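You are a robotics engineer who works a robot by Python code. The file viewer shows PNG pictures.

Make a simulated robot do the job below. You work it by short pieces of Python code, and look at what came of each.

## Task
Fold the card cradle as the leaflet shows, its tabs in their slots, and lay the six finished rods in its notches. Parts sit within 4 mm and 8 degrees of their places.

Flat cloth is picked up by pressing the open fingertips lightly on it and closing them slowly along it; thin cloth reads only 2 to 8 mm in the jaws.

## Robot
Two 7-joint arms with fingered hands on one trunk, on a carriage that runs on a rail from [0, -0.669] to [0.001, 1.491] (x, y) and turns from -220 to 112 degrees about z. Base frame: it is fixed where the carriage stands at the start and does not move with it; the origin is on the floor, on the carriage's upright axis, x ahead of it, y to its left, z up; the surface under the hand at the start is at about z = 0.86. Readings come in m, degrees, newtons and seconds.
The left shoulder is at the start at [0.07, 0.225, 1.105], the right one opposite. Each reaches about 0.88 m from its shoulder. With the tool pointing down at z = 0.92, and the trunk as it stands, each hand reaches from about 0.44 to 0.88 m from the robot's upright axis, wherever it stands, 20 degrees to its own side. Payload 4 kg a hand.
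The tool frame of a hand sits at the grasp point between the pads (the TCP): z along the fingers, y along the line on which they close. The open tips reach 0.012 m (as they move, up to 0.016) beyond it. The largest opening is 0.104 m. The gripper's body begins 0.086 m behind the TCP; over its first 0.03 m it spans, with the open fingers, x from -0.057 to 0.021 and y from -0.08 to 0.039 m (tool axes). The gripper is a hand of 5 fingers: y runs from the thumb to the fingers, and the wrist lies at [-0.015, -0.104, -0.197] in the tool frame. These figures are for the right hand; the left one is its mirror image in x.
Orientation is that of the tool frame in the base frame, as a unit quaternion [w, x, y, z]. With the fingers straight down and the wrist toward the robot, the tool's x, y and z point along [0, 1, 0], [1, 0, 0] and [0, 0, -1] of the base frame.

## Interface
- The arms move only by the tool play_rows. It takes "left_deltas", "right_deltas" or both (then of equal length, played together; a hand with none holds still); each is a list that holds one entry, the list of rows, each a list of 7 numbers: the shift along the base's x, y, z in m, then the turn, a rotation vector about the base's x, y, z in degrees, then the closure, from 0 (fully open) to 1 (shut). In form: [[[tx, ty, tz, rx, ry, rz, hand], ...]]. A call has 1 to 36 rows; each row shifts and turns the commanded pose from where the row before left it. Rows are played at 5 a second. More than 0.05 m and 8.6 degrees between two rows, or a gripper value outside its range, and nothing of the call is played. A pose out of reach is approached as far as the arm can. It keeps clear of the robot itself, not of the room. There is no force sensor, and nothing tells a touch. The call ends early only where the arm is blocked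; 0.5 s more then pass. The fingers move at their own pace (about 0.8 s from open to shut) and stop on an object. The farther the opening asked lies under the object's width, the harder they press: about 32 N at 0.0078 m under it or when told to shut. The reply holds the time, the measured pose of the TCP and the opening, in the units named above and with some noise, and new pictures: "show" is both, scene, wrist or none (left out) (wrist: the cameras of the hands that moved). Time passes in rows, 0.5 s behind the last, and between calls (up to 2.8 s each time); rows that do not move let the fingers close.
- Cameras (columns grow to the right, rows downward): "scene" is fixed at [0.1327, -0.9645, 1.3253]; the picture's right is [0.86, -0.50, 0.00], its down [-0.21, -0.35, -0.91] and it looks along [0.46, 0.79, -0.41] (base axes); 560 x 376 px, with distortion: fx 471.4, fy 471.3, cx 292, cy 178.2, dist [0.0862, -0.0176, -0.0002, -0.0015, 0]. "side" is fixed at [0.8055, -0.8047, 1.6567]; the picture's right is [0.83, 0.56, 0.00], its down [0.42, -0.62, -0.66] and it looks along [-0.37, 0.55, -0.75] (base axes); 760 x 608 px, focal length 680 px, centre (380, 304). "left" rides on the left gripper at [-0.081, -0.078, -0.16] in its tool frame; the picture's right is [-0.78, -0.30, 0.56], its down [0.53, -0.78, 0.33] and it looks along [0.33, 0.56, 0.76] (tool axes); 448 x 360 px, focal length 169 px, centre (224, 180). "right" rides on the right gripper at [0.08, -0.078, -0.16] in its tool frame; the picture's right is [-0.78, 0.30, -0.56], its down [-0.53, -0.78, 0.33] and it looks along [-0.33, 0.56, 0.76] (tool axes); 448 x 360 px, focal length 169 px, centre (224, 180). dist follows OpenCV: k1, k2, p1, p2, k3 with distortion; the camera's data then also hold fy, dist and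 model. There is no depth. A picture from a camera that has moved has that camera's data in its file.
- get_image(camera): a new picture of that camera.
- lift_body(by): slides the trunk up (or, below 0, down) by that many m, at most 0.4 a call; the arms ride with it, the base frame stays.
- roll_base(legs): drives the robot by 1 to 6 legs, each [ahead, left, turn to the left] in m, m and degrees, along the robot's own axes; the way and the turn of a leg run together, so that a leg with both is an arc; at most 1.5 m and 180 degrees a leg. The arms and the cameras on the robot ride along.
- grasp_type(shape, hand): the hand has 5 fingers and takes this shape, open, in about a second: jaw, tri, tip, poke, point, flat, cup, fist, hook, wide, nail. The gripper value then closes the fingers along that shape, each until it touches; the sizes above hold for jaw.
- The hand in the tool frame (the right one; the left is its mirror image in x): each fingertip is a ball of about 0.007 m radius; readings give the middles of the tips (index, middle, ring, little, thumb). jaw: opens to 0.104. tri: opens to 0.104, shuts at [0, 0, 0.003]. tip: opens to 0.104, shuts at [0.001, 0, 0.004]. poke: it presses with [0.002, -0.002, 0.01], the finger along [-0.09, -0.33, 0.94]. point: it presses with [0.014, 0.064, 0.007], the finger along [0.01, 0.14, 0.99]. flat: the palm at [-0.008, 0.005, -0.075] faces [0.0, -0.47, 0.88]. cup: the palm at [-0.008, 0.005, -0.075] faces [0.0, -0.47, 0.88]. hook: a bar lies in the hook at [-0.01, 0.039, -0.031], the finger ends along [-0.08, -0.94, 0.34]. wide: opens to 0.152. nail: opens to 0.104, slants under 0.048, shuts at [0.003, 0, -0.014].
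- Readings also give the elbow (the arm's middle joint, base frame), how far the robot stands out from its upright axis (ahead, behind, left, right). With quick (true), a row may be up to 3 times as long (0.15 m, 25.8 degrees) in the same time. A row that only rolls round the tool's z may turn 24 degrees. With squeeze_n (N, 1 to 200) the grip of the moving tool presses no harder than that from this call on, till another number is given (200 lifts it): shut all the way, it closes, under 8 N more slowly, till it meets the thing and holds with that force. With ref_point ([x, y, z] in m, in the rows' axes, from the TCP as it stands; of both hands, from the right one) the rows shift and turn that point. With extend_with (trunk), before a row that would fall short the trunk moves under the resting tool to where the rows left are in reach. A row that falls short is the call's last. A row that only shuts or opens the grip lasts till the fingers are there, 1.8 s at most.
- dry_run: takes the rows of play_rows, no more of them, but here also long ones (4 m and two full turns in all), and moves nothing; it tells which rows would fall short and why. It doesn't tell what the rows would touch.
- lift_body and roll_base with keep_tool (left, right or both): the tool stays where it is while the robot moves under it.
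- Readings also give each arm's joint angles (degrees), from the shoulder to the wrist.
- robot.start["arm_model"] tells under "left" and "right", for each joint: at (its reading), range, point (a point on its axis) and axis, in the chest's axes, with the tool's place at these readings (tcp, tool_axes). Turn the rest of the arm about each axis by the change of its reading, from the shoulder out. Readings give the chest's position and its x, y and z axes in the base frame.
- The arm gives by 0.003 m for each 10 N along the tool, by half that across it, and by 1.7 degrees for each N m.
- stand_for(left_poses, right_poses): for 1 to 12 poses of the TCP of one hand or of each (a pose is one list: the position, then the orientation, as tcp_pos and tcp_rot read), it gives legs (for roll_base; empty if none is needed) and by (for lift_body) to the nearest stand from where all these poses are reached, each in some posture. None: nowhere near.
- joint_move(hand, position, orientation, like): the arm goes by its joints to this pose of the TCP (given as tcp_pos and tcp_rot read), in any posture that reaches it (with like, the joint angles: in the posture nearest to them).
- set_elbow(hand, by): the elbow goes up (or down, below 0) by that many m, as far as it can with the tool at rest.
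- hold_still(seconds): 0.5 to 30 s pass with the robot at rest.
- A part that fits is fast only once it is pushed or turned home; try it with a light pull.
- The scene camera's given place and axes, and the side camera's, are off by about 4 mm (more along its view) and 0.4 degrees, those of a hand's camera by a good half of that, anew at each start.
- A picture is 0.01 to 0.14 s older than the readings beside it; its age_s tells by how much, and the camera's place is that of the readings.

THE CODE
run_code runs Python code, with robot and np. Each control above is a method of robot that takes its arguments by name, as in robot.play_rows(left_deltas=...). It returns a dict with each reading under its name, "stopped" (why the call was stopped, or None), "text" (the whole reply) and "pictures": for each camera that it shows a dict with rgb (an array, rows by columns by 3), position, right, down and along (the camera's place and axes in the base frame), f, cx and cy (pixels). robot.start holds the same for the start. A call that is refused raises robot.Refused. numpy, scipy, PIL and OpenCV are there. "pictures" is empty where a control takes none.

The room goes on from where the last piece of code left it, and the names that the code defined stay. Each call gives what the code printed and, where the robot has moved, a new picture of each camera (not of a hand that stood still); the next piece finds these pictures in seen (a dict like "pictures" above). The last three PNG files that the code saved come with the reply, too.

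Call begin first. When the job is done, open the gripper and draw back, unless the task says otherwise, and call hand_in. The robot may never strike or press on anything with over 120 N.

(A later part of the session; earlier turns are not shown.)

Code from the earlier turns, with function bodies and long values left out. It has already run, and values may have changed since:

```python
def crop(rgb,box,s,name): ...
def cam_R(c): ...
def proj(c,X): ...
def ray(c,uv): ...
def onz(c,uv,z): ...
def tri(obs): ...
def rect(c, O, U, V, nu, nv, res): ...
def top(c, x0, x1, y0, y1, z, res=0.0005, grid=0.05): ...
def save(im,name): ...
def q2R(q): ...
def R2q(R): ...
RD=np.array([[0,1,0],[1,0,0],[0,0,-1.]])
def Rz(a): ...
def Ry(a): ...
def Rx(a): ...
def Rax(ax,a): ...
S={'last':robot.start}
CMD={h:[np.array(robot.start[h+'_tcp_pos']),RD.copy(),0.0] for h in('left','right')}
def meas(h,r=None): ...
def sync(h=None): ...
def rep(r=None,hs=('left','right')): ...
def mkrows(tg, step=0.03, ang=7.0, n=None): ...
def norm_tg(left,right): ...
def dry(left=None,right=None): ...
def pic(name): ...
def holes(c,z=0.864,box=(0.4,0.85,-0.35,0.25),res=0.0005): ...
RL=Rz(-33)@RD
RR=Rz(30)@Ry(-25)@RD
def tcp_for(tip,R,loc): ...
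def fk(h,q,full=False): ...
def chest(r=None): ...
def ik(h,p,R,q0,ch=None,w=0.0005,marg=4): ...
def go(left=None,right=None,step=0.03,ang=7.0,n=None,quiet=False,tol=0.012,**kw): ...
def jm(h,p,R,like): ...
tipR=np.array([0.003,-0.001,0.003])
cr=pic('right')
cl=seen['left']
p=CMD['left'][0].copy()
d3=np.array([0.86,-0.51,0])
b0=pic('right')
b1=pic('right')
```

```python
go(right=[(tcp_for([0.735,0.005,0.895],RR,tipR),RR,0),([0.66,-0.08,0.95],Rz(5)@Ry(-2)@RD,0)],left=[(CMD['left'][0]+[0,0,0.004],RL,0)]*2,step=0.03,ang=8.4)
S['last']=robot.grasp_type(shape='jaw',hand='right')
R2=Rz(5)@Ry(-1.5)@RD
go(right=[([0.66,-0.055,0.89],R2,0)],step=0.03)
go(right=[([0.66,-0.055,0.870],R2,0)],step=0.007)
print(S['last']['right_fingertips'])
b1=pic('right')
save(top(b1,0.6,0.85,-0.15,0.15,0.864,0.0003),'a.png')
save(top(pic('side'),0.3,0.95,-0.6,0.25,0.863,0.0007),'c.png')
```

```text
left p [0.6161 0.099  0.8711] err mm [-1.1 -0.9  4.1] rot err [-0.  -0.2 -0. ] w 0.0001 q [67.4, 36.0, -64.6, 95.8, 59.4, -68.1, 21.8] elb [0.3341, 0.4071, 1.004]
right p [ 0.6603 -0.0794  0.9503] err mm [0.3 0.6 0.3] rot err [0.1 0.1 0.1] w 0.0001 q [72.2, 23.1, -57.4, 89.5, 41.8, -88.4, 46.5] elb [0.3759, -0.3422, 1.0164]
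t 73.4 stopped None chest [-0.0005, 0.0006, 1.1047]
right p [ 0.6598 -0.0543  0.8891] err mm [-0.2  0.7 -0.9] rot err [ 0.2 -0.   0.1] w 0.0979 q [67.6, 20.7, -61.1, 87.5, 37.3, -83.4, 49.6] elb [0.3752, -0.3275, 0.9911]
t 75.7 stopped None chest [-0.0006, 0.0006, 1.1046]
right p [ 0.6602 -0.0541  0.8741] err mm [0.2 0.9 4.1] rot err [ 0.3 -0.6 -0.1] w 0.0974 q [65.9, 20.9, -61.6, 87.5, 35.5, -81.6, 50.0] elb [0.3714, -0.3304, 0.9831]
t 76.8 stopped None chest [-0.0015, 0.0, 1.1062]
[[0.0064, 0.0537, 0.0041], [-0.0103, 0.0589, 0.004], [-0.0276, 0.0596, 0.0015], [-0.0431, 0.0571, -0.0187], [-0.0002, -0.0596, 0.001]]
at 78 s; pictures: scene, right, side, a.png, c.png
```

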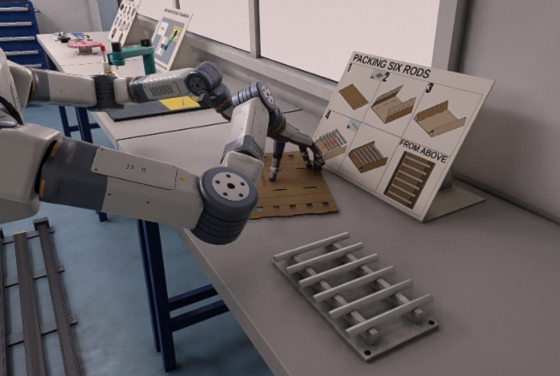

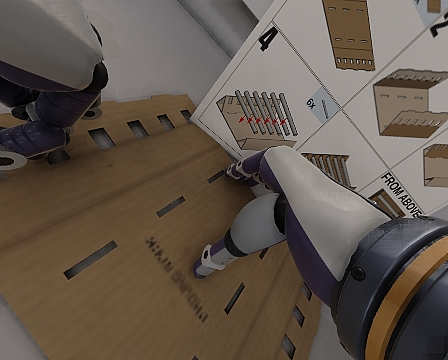

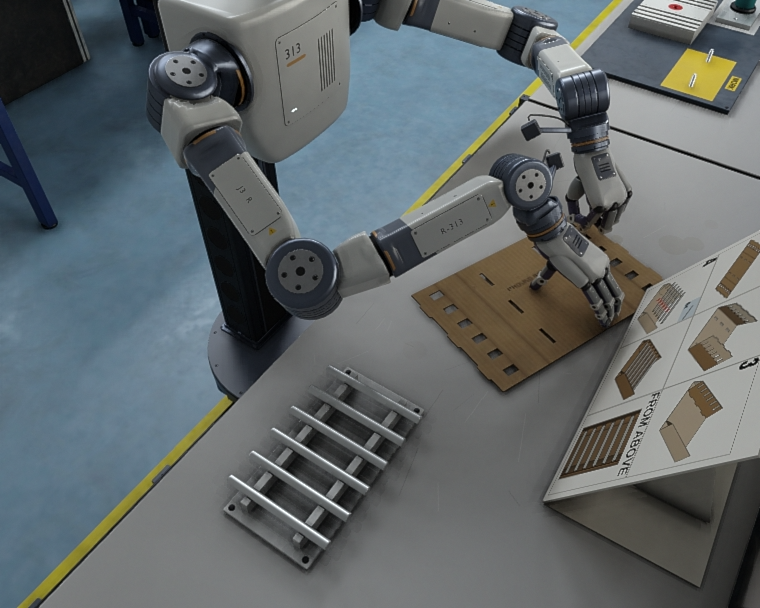

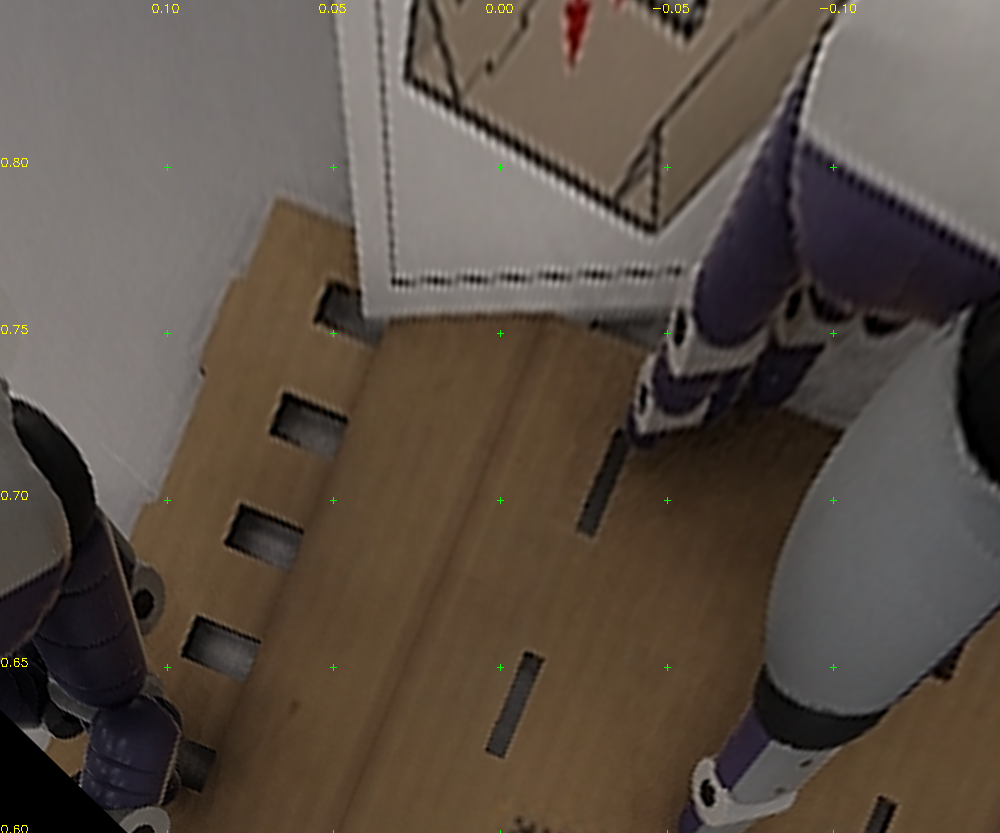

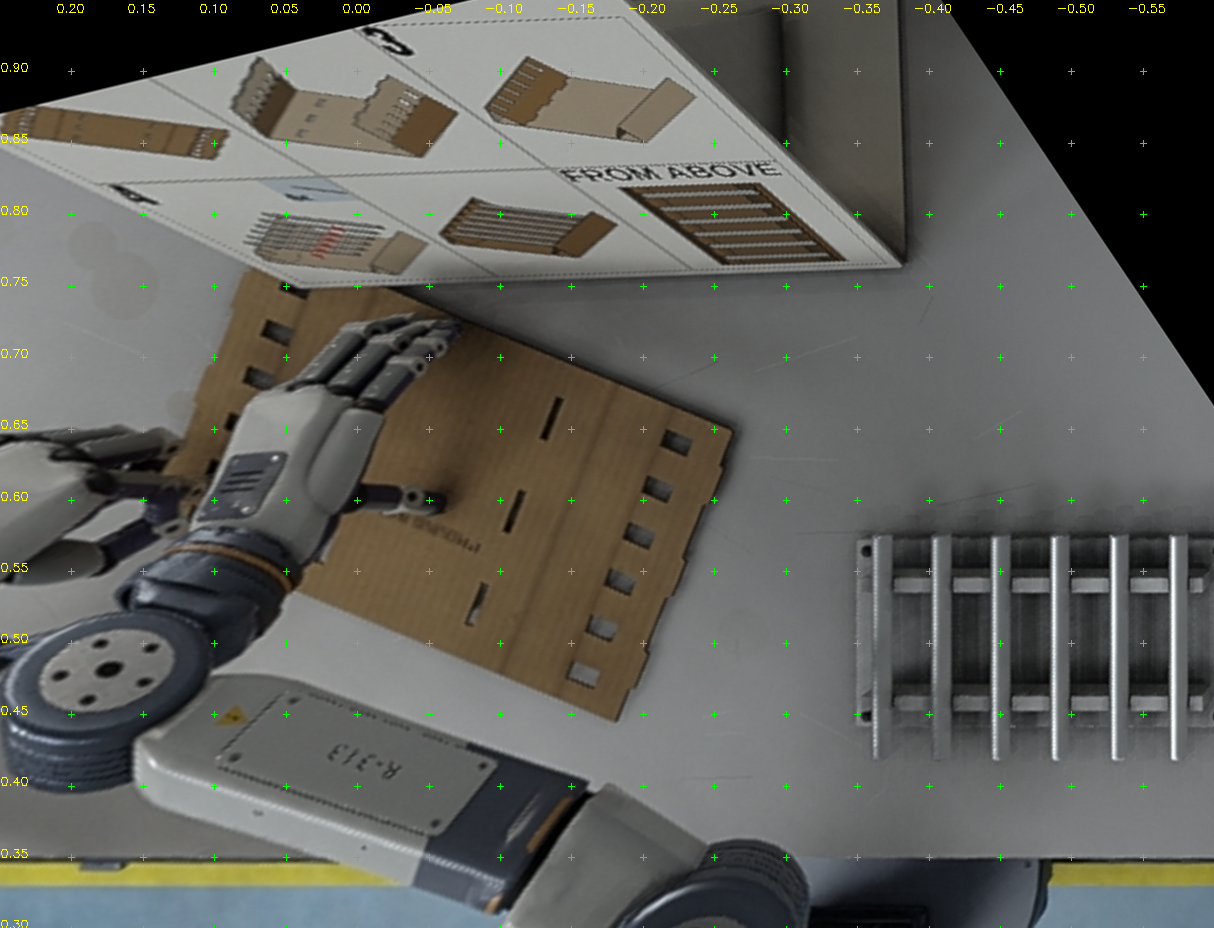

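```python
tipL=np.array([-0.003,-0.001,0.003])
RL2=Rz(-50)@Ry(-30)@RD
wp=[(CMD['left'][0]+[0,0.01,0.05],RL,0),(tcp_for([0.75,0.11,0.925],RL2,tipL),RL2,0),(tcp_for([0.785,0.075,0.905],RL2,tipL),RL2,0)]
print(ik('left',wp[-1][0],RL2,S['last']['left_joint angles']))
r=dry(left=wp+[(tcp_for([0.785,0.0,0.905],RL2,tipL),RL2,0)])
assert 'every row is in reach' in r['text']
go(left=wp,step=0.03)
b1=pic('right')
save(top(b1,0.6,0.85,-0.15,0.15,0.864,0.0003),'a.png')
crop(b1['rgb'],(60,0,300,200),5,'b.png')
```

```text
(array([ 64. ,  17.2, -40.4,  50.7,  86.8, -47.1, -46.2]), np.float64(0.0), np.float64(0.0), array([0.371, 0.313, 0.977]))
every row is in reach
left fingertips at the last pose, as now bent (base frame): [[0.783, 0.001, 0.906], [0.776, 0.028, 0.948], [0.783, 0.044, 0.953], [0.79, 0.055, 0.959], [0.766, 0.001, 0.945]]
left p [0.7865 0.0775 0.9082] err mm [-0.4  0.1  0.1] rot err [0.1 0.  0.1] w 0.0001 q [66.3, 19.7, -48.1, 51.3, 93.1, -43.9, -45.5] elb [0.3717, 0.3237, 0.9845]
t 83.3 stopped None chest [-0.0013, 0.0003, 1.1058]
at 83 s; pictures: scene, right, left, side, a.png, b.png
```

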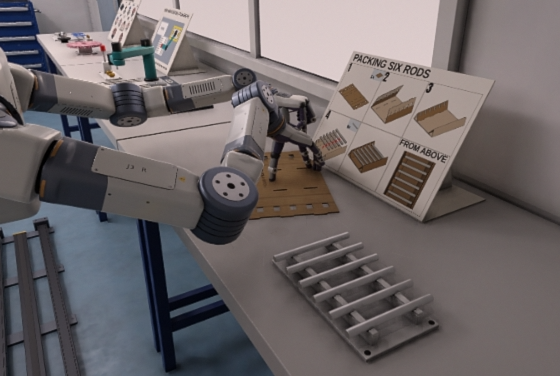

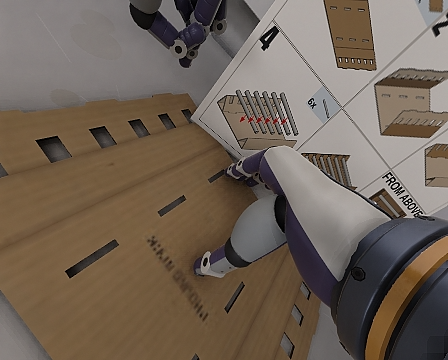

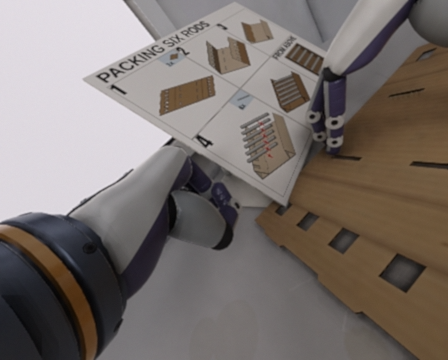

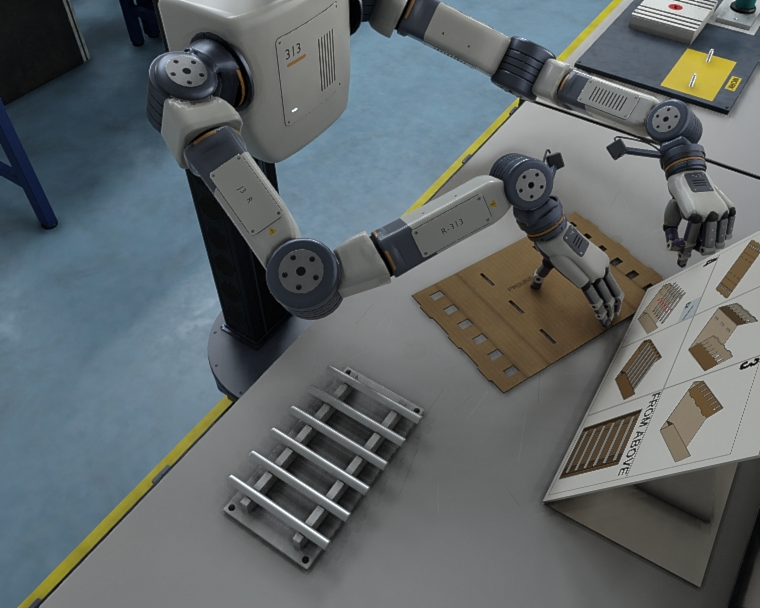

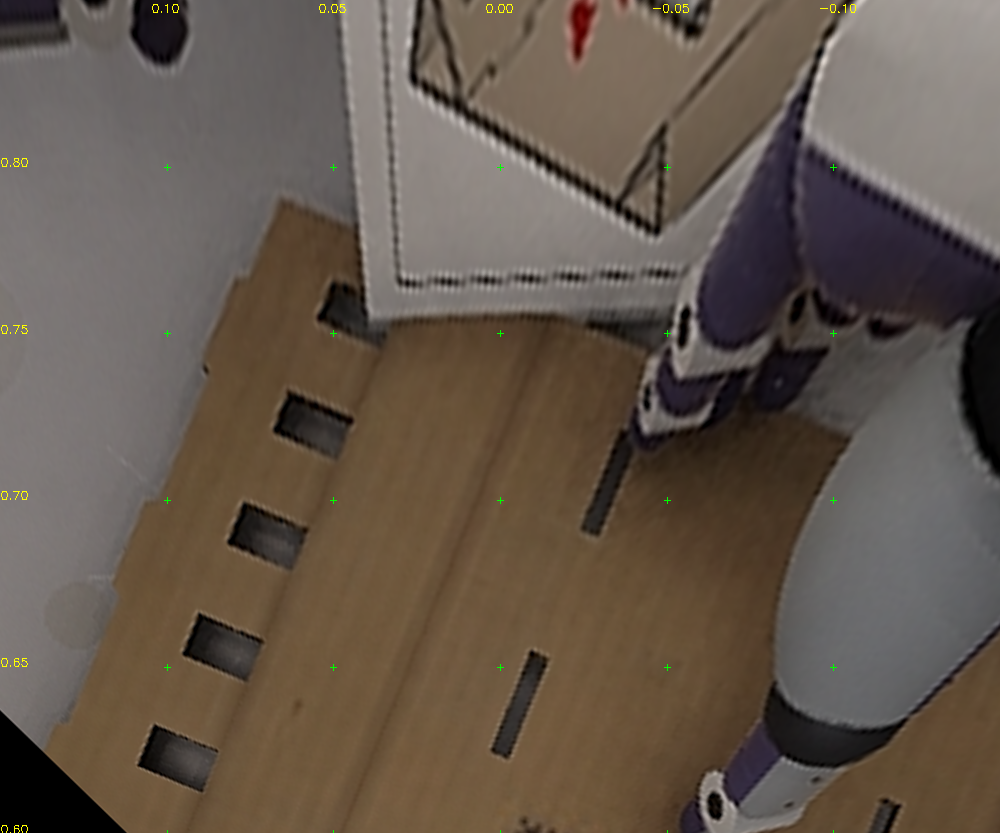

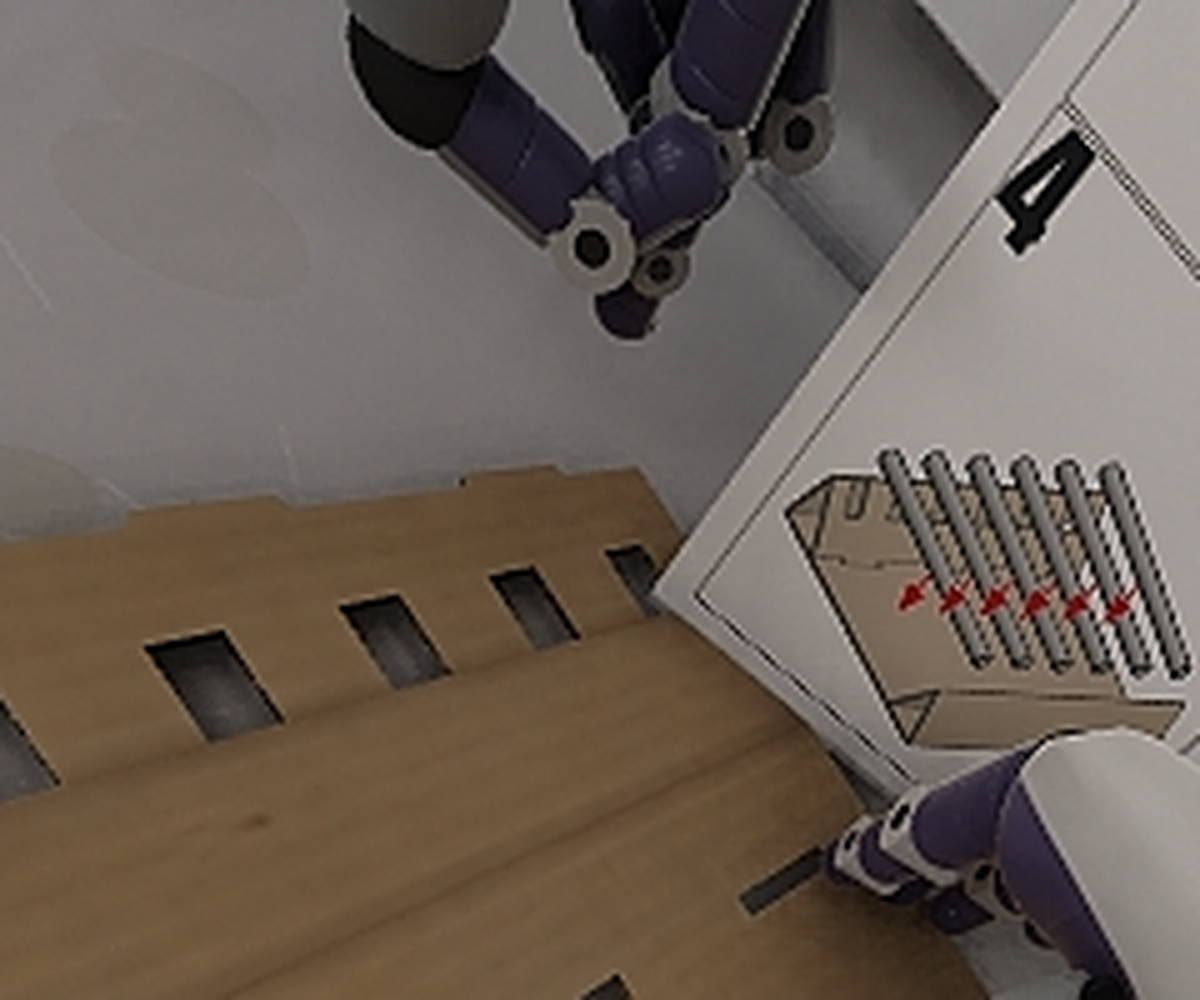

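```python
go(right=([0.66,-0.055,0.868],R2,0),left=(tcp_for([0.785,0.05,0.905],RL2,tipL),RL2,0),step=0.01)
for k in range(5):
    go(left=(CMD['left'][0]+[0,-0.005,0],RL2,0),step=0.0025,quiet=True)
    rep(); print(S['last']['left_fingertips'][0])
    if np.linalg.norm(meas('left')[0]-CMD['left'][0])>0.005: break
b1=pic('right')
save(top(b1,0.6,0.85,-0.15,0.15,0.864,0.0003),'a.png')
crop(b1['rgb'],(60,0,300,200),5,'b.png')
save(top(pic('side'),0.3,0.95,-0.6,0.25,0.863,0.0007),'c.png')
```

```text
left p [0.7868 0.0526 0.9091] err mm [-0.1  0.2  1. ] rot err [0.1 0.  0.1] w 0.0001 q [66.7, 17.5, -49.2, 51.3, 90.7, -42.4, -42.7] elb [0.3802, 0.3106, 0.9863]
right p [ 0.66   -0.0533  0.8737] err mm [0.  1.7 5.7] rot err [ 0.3 -0.6  0.1] w 0.0929 q [66.0, 20.7, -61.6, 87.3, 35.6, -81.7, 49.9] elb [0.3701, -0.3301, 0.9813]
t 87.5 stopped None chest [-0.0018, 0.0003, 1.1058]
left p [0.7864 0.0485 0.9085] err mm [-0.5  1.1  0.4] rot err [-0.1  0.   0.1] w 0.0001 q [66.8, 17.1, -49.2, 51.1, 90.5, -42.1, -42.5] elb [0.3774, 0.3097, 0.9864]
right p [ 0.6605 -0.0533  0.8735] err mm [0.5 1.7 5.5] rot err [ 0.1 -0.4 -0.1] w 0.0937 q [66.1, 20.7, -61.6, 87.2, 35.7, -81.7, 49.8] elb [0.3701, -0.3301, 0.9813]
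t 88.5 stopped None chest [-0.0018, -0.0007, 1.1045]
[-0.0037, -0.0095, -0.0008]
left p [0.787  0.0466 0.9084] err mm [0.1 4.2 0.3] rot err [-0.3 -0.   0.4] w 0.0001 q [66.7, 16.7, -49.2, 51.0, 90.1, -41.5, -42.0] elb [0.3767, 0.308, 0.9875]
right p [ 0.6619 -0.0541  0.8747] err mm [1.9 0.9 6.7] rot err [ 0.1 -0.6  0. ] w 0.0944 q [66.1, 20.7, -61.5, 87.2, 35.7, -81.7, 49.8] elb [0.3701, -0.3301, 0.9813]
t 89.5 stopped None chest [-0.0015, -0.0008, 1.1045]
[-0.0037, -0.0095, -0.0008]
left p [0.7878 0.0416 0.9088] err mm [0.9 4.2 0.7] rot err [-0.3  0.2  0.5] w 0.0001 q [66.8, 16.2, -49.4, 50.9, 89.7, -41.2, -41.4] elb [0.3806, 0.3032, 0.9877]
right p [ 0.6611 -0.0549  0.874 ] err mm [1.1 0.1 6. ] rot err [-0.  -0.6  0. ] w 0.094 q [66.1, 20.9, -61.6, 87.3, 35.6, -81.7, 49.8] elb [0.371, -0.33, 0.982]
t 90.5 stopped None chest [-0.0014, -0.0008, 1.1045]
[-0.0037, -0.0095, -0.0008]
left p [0.7879 0.0364 0.9097] err mm [1.  4.  1.6] rot err [-0.4 -0.   0.7] w 0.0001 q [66.9, 15.8, -49.6, 50.8, 89.2, -40.9, -40.9] elb [0.3795, 0.301, 0.9896]
right p [ 0.6608 -0.0549  0.8741] err mm [0.8 0.1 6.1] rot err [ 0.1 -0.6 -0.1] w 0.0927 q [66.0, 20.9, -61.6, 87.4, 35.6, -81.7, 49.8] elb [0.371, -0.33, 0.982]
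t 91.5 stopped None chest [-0.0016, -0.0007, 1.1045]
[-0.0037, -0.0095, -0.0008]
left p [0.7874 0.0316 0.9086] err mm [0.5 4.2 0.5] rot err [-0.4 -0.   0.7] w 0.0001 q [67.0, 15.3, -49.7, 50.6, 88.9, -40.6, -40.6] elb [0.3814, 0.2983, 0.9865]
right p [ 0.6617 -0.0553  0.876 ] err mm [ 1.7 -0.3  8. ] rot err [ 0.1 -0.9  0. ] w 0.0938 q [66.0, 21.0, -61.6, 87.6, 35.3, -81.7, 50.1] elb [0.371, -0.33, 0.982]
t 92.5 stopped None chest [-0.0018, -0.0007, 1.1045]
[-0.0037, -0.0095, -0.0008]
at 94 s; pictures: scene, left, side, a.png, b.png, c.png
```

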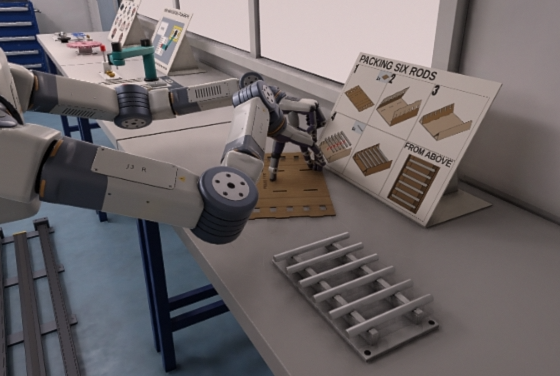

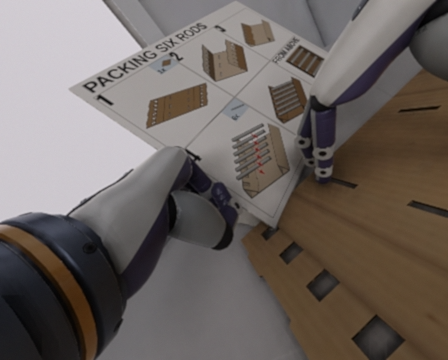

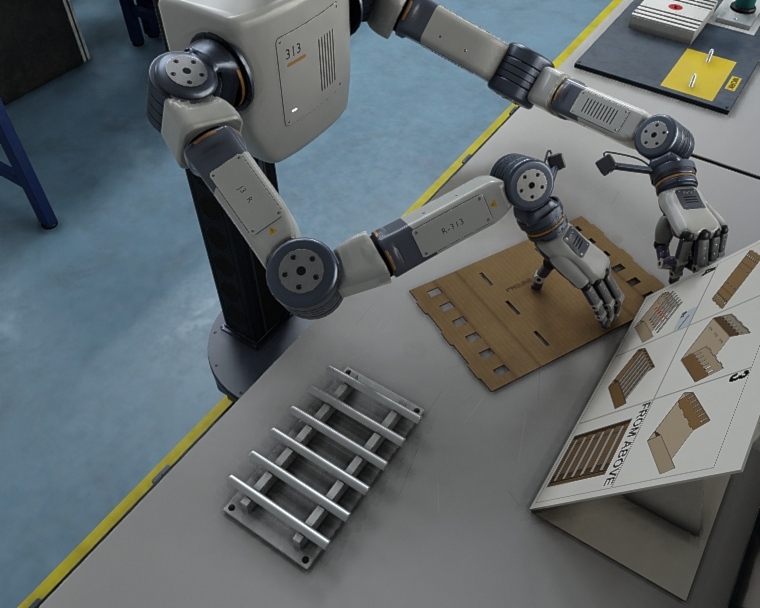

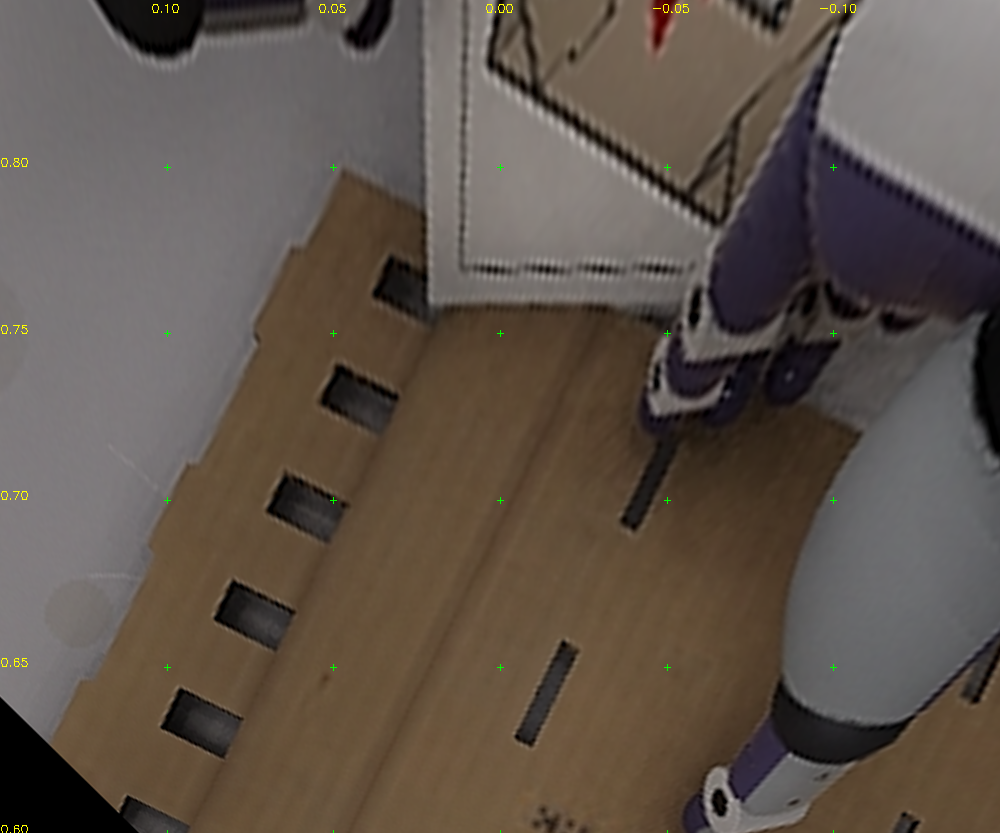

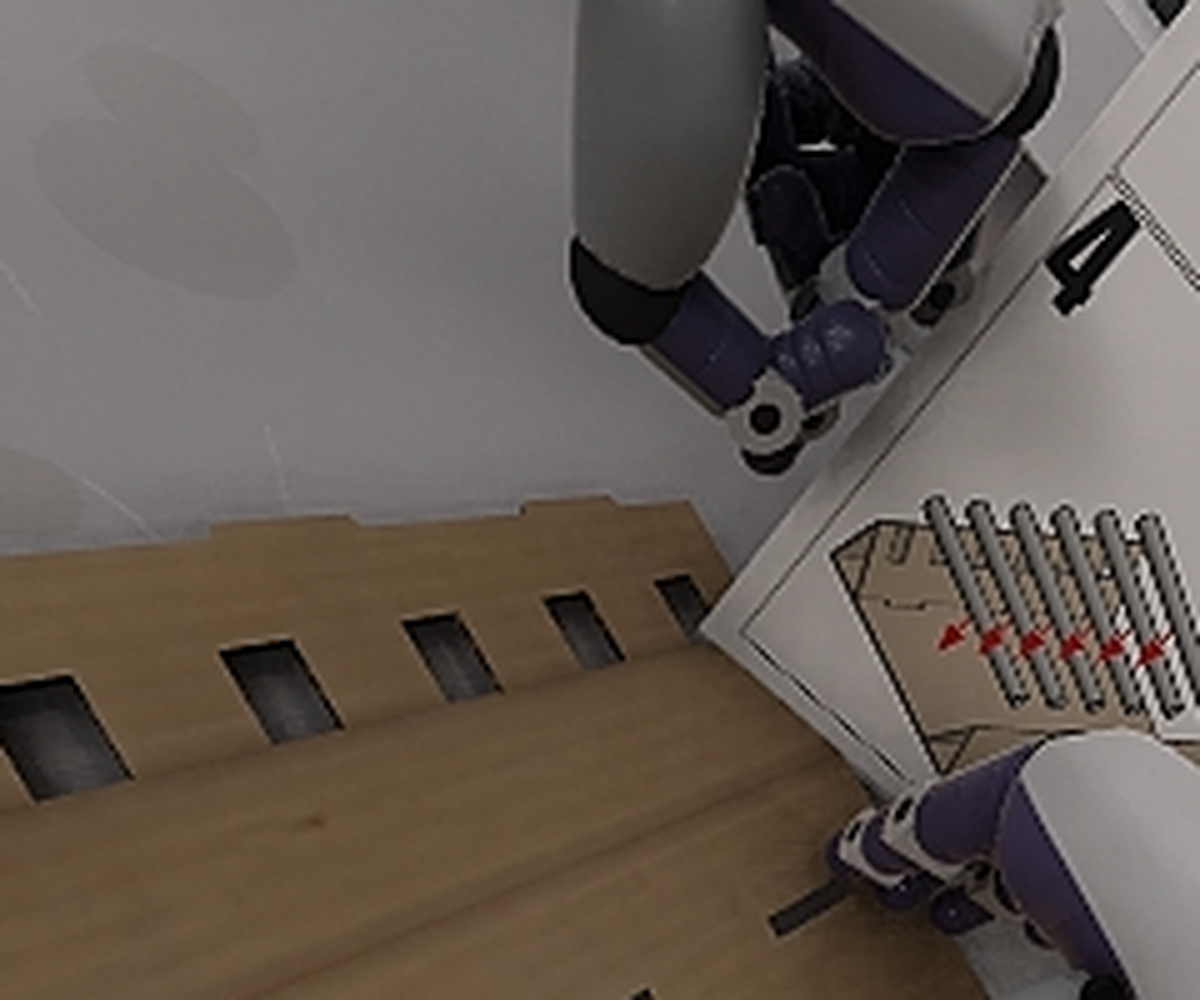

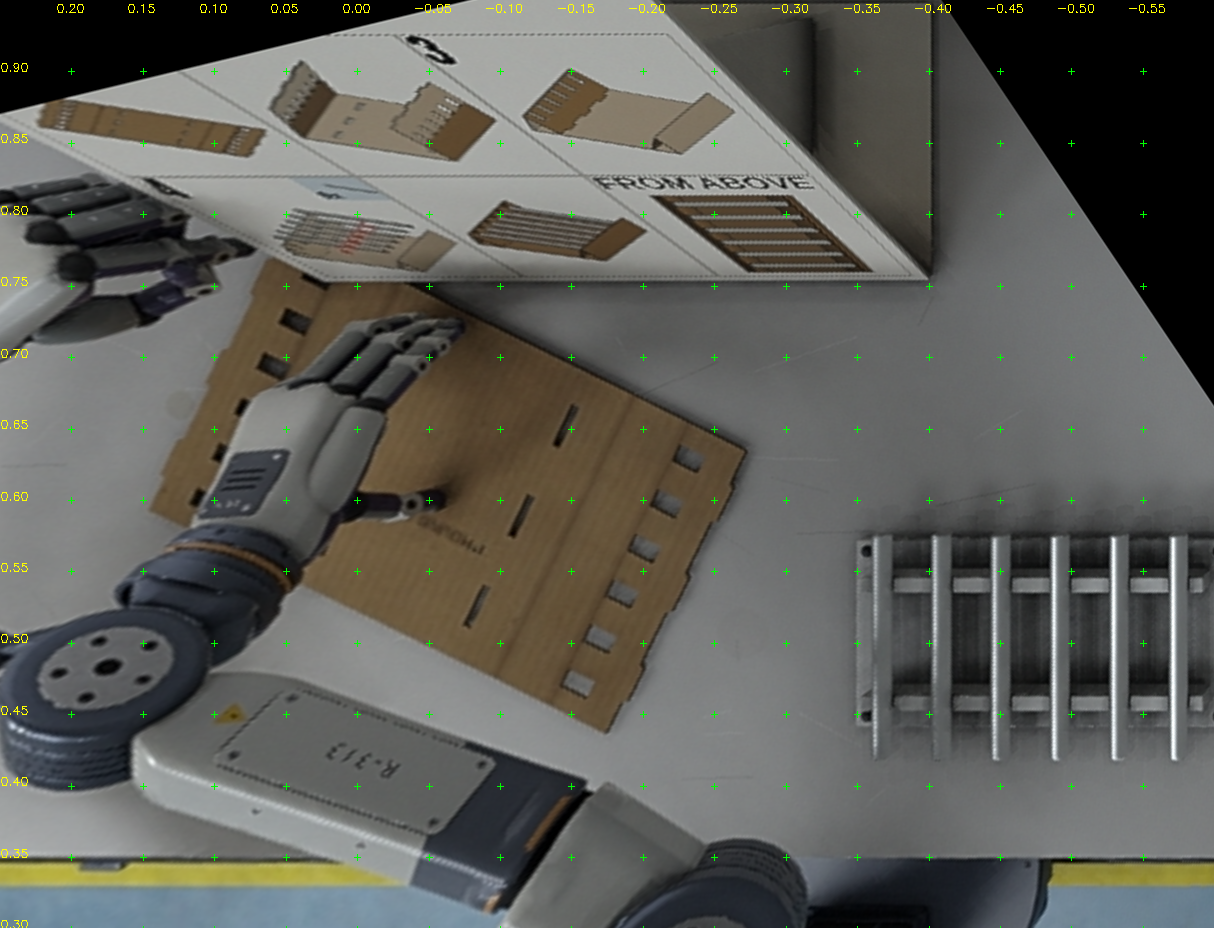

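```python
R2=Rz(5)@Ry(1.0)@RD
go(right=([0.66,-0.055,0.864],R2,0),step=0.002); print(S['last']['right_fingertips'])
for k in range(3):
    go(left=(CMD['left'][0]+[0.001,-0.004,0],RL2,0),step=0.0021,quiet=True)
    rep(); print(S['last']['left_fingertips'][0])
    if np.linalg.norm(meas('left')[0]-CMD['left'][0])>0.008: break
b1=pic('right')
save(top(b1,0.6,0.85,-0.15,0.15,0.864,0.0003),'a.png')
crop(pic('left')['rgb'],(200,120,400,300),5,'b.png')
save(top(pic('side'),0.3,0.95,-0.6,0.25,0.863,0.0007),'c.png')
```

```text
right p [ 0.6626 -0.0543  0.8739] err mm [2.6 0.7 9.9] rot err [ 0.2 -2.5  0.1] w 0.0974 q [66.4, 20.3, -61.5, 86.3, 36.2, -81.8, 49.1] elb [0.3709, -0.329, 0.9843]
t 96.9 stopped None chest [-0.0021, 0.0017, 1.1052]
[[0.0062, 0.0569, 0.0024], [-0.0109, 0.059, 0.0033], [-0.0276, 0.0596, 0.0015], [-0.0431, 0.0571, -0.0187], [0.0018, -0.0584, 0.002]]
left p [0.7865 0.0263 0.9099] err mm [-1.4  2.9  1.8] rot err [-0.4 -0.3  0.4] w 0.0001 q [67.1, 14.7, -49.8, 50.3, 88.6, -40.4, -40.6] elb [0.3826, 0.2953, 0.9876]
right p [ 0.6625 -0.0546  0.8738] err mm [2.5 0.4 9.8] rot err [-0.  -2.6 -0.1] w 0.095 q [66.3, 20.4, -61.6, 86.4, 36.0, -81.9, 49.3] elb [0.3727, -0.3254, 0.984]
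t 97.9 stopped None chest [-0.0024, 0.0019, 1.1051]
[-0.0037, -0.0095, -0.0008]
left p [0.7875 0.0237 0.91  ] err mm [-1.4  4.3  1.9] rot err [-0.5 -0.1  0.5] w 0.0001 q [67.3, 14.1, -49.8, 49.6, 88.5, -40.3, -40.6] elb [0.3838, 0.2924, 0.988]
right p [ 0.6629 -0.0548  0.8741] err mm [ 2.9  0.2 10.1] rot err [-0.1 -2.5 -0.2] w 0.0977 q [66.4, 20.4, -61.6, 86.3, 35.9, -81.9, 49.4] elb [0.3727, -0.3254, 0.984]
t 98.8 stopped None chest [-0.0021, 0.002, 1.1051]
[-0.0037, -0.0095, -0.0008]
left p [0.7893 0.0193 0.9104] err mm [-0.6  3.9  2.3] rot err [-0.7 -0.3  0.6] w 0.0001 q [67.4, 13.6, -49.8, 49.1, 88.4, -40.1, -40.6] elb [0.3817, 0.2895, 0.9882]
right p [ 0.6639 -0.057   0.8741] err mm [ 3.9 -2.  10.1] rot err [-0.3 -2.6 -0.5] w 0.0976 q [66.4, 20.4, -61.6, 86.3, 35.7, -82.1, 49.6] elb [0.3727, -0.3254, 0.984]
t 99.8 stopped None chest [-0.0021, 0.0018, 1.1051]
[-0.0037, -0.0095, -0.0008]
at 101 s; pictures: scene, left, side, a.png, b.png, c.png
```

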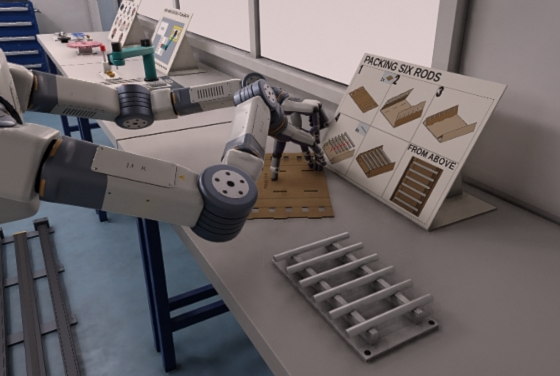

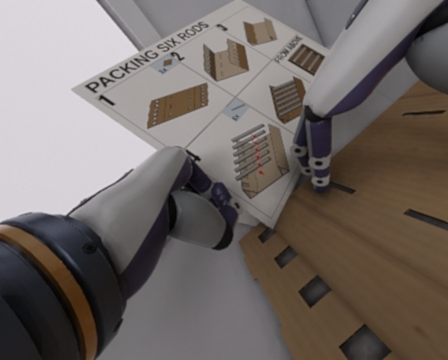

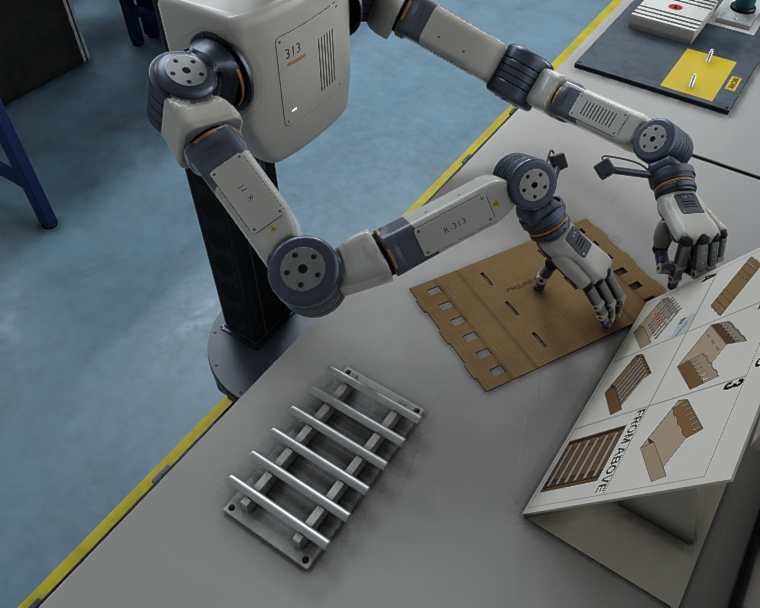

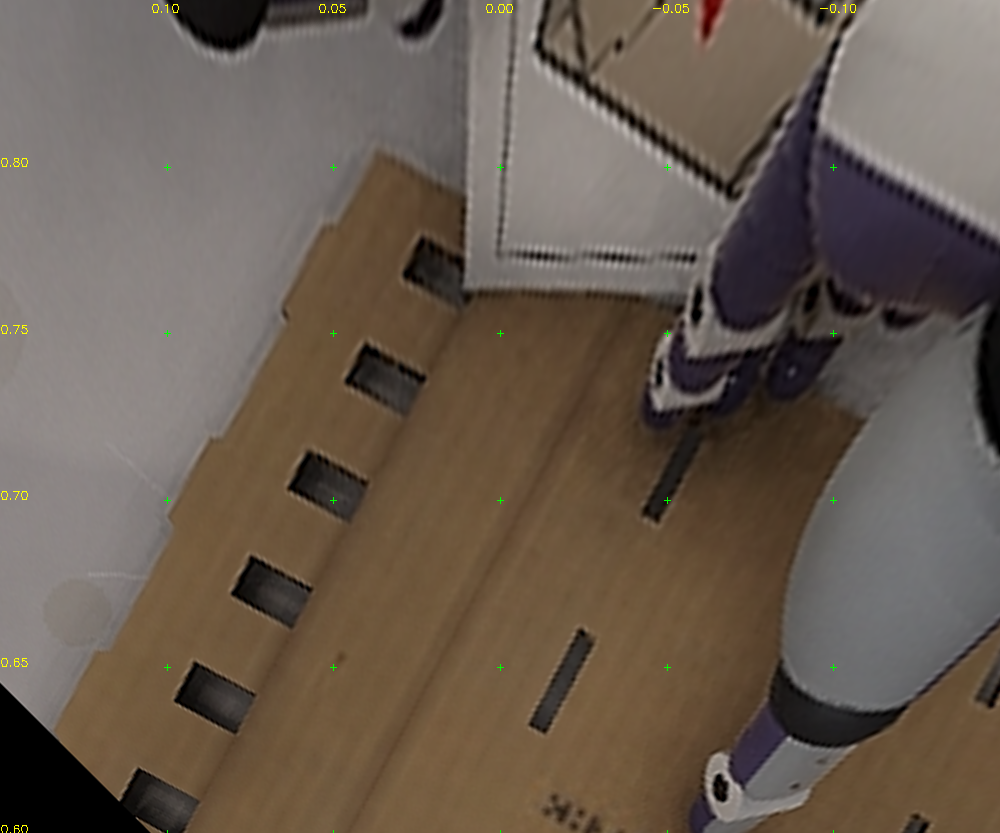

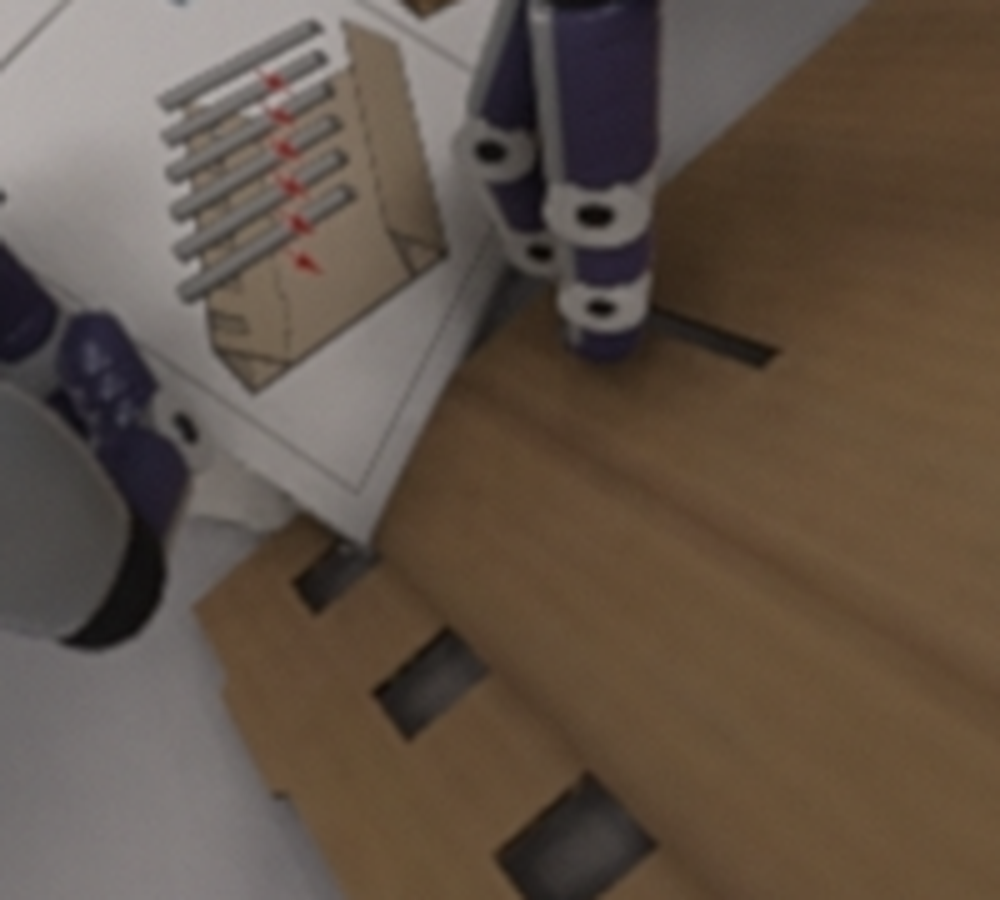

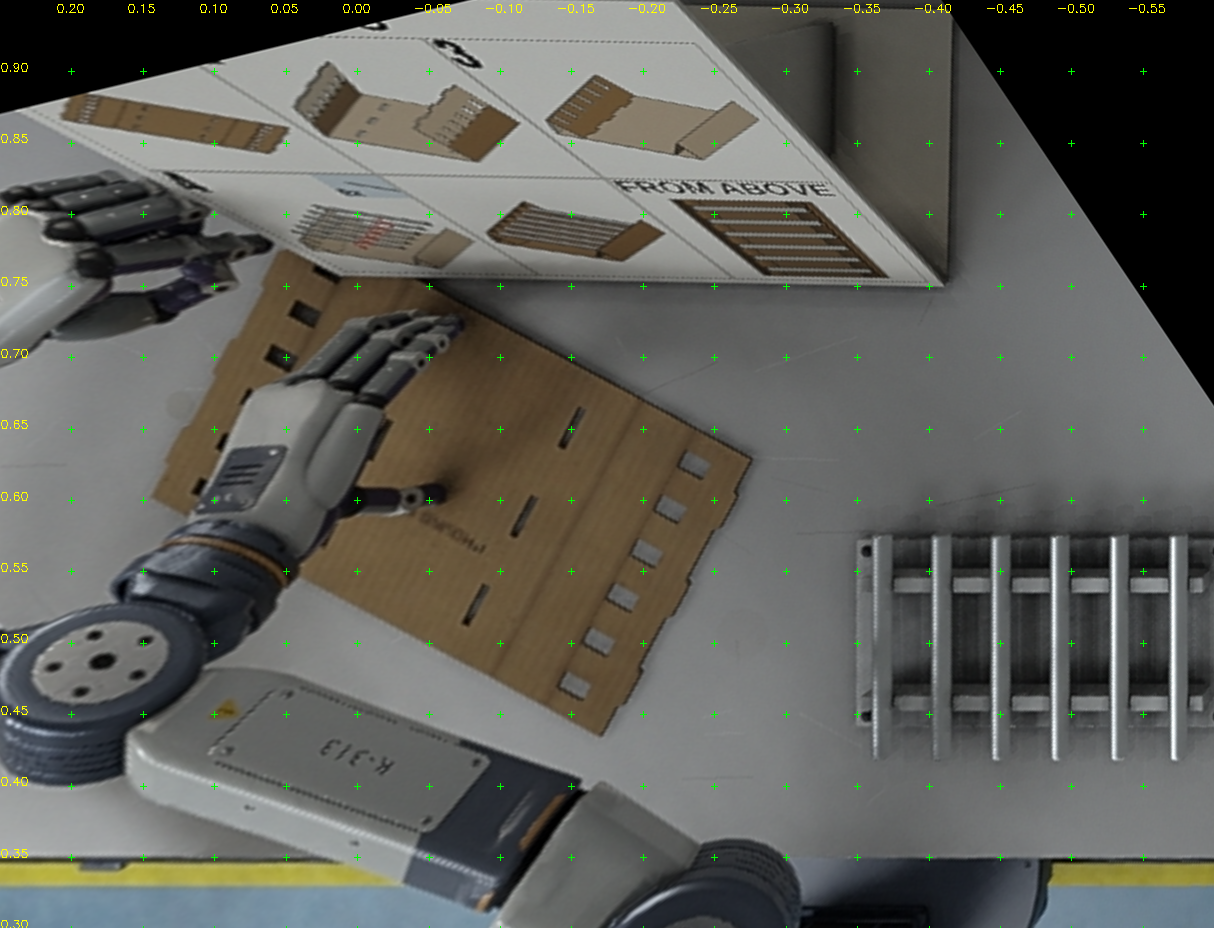

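```python
for k in range(3):
    go(left=(CMD['left'][0]+[0.0005,-0.004,0],RL2,0),step=0.0021,quiet=True)
    rep()
    if np.linalg.norm(meas('left')[0]-CMD['left'][0])>0.008: break
b1=pic('right')
save(top(b1,0.68,0.84,-0.10,0.10,0.866,0.0002),'a.png')
crop(pic('left')['rgb'],(200,120,400,300),5,'b.png')
save(top(pic('side'),0.3,0.95,-0.6,0.25,0.863,0.0007),'c.png')
```

```text
left p [0.7898 0.0157 0.911 ] err mm [-0.6  4.3  2.9] rot err [-0.6  0.1  0.4] w 0.0001 q [67.7, 13.1, -49.9, 48.6, 88.1, -40.0, -40.4] elb [0.3863, 0.2895, 0.9902]
right p [ 0.6624 -0.0552  0.875 ] err mm [ 2.4 -0.2 11. ] rot err [-0.1 -2.5 -0.2] w 0.0954 q [66.4, 20.4, -61.5, 86.3, 36.0, -82.0, 49.4] elb [0.3676, -0.3255, 0.9843]
t 104.4 stopped None chest [-0.0023, 0.0019, 1.1051]
left p [0.7902 0.0139 0.9091] err mm [-0.7  6.5  1. ] rot err [-0.5  0.   0.6] w 0.0001 q [67.7, 12.7, -50.0, 48.4, 87.9, -39.7, -40.1] elb [0.3851, 0.2857, 0.991]
right p [ 0.6623 -0.0548  0.8744] err mm [ 2.3  0.2 10.4] rot err [-0.  -2.5 -0.4] w 0.0949 q [66.4, 20.4, -61.6, 86.3, 35.9, -82.1, 49.5] elb [0.3699, -0.3257, 0.9837]
t 105.4 stopped None chest [-0.002, 0.002, 1.1051]
left p [0.7909 0.008  0.91  ] err mm [-0.5  4.6  1.9] rot err [-0.8 -0.   0.8] w 0.0001 q [67.7, 12.3, -50.0, 48.1, 87.6, -39.4, -39.9] elb [0.3845, 0.2813, 0.9922]
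right p [ 0.6625 -0.0558  0.8744] err mm [ 2.5 -0.8 10.4] rot err [-0.3 -2.6 -0.5] w 0.0978 q [66.4, 20.4, -61.6, 86.3, 35.6, -82.3, 49.8] elb [0.3699, -0.3257, 0.9837]
t 106.3 stopped None chest [-0.0022, 0.0021, 1.1052]
at 106 s; pictures: scene, right, left, side, a.png, b.png, c.png
```

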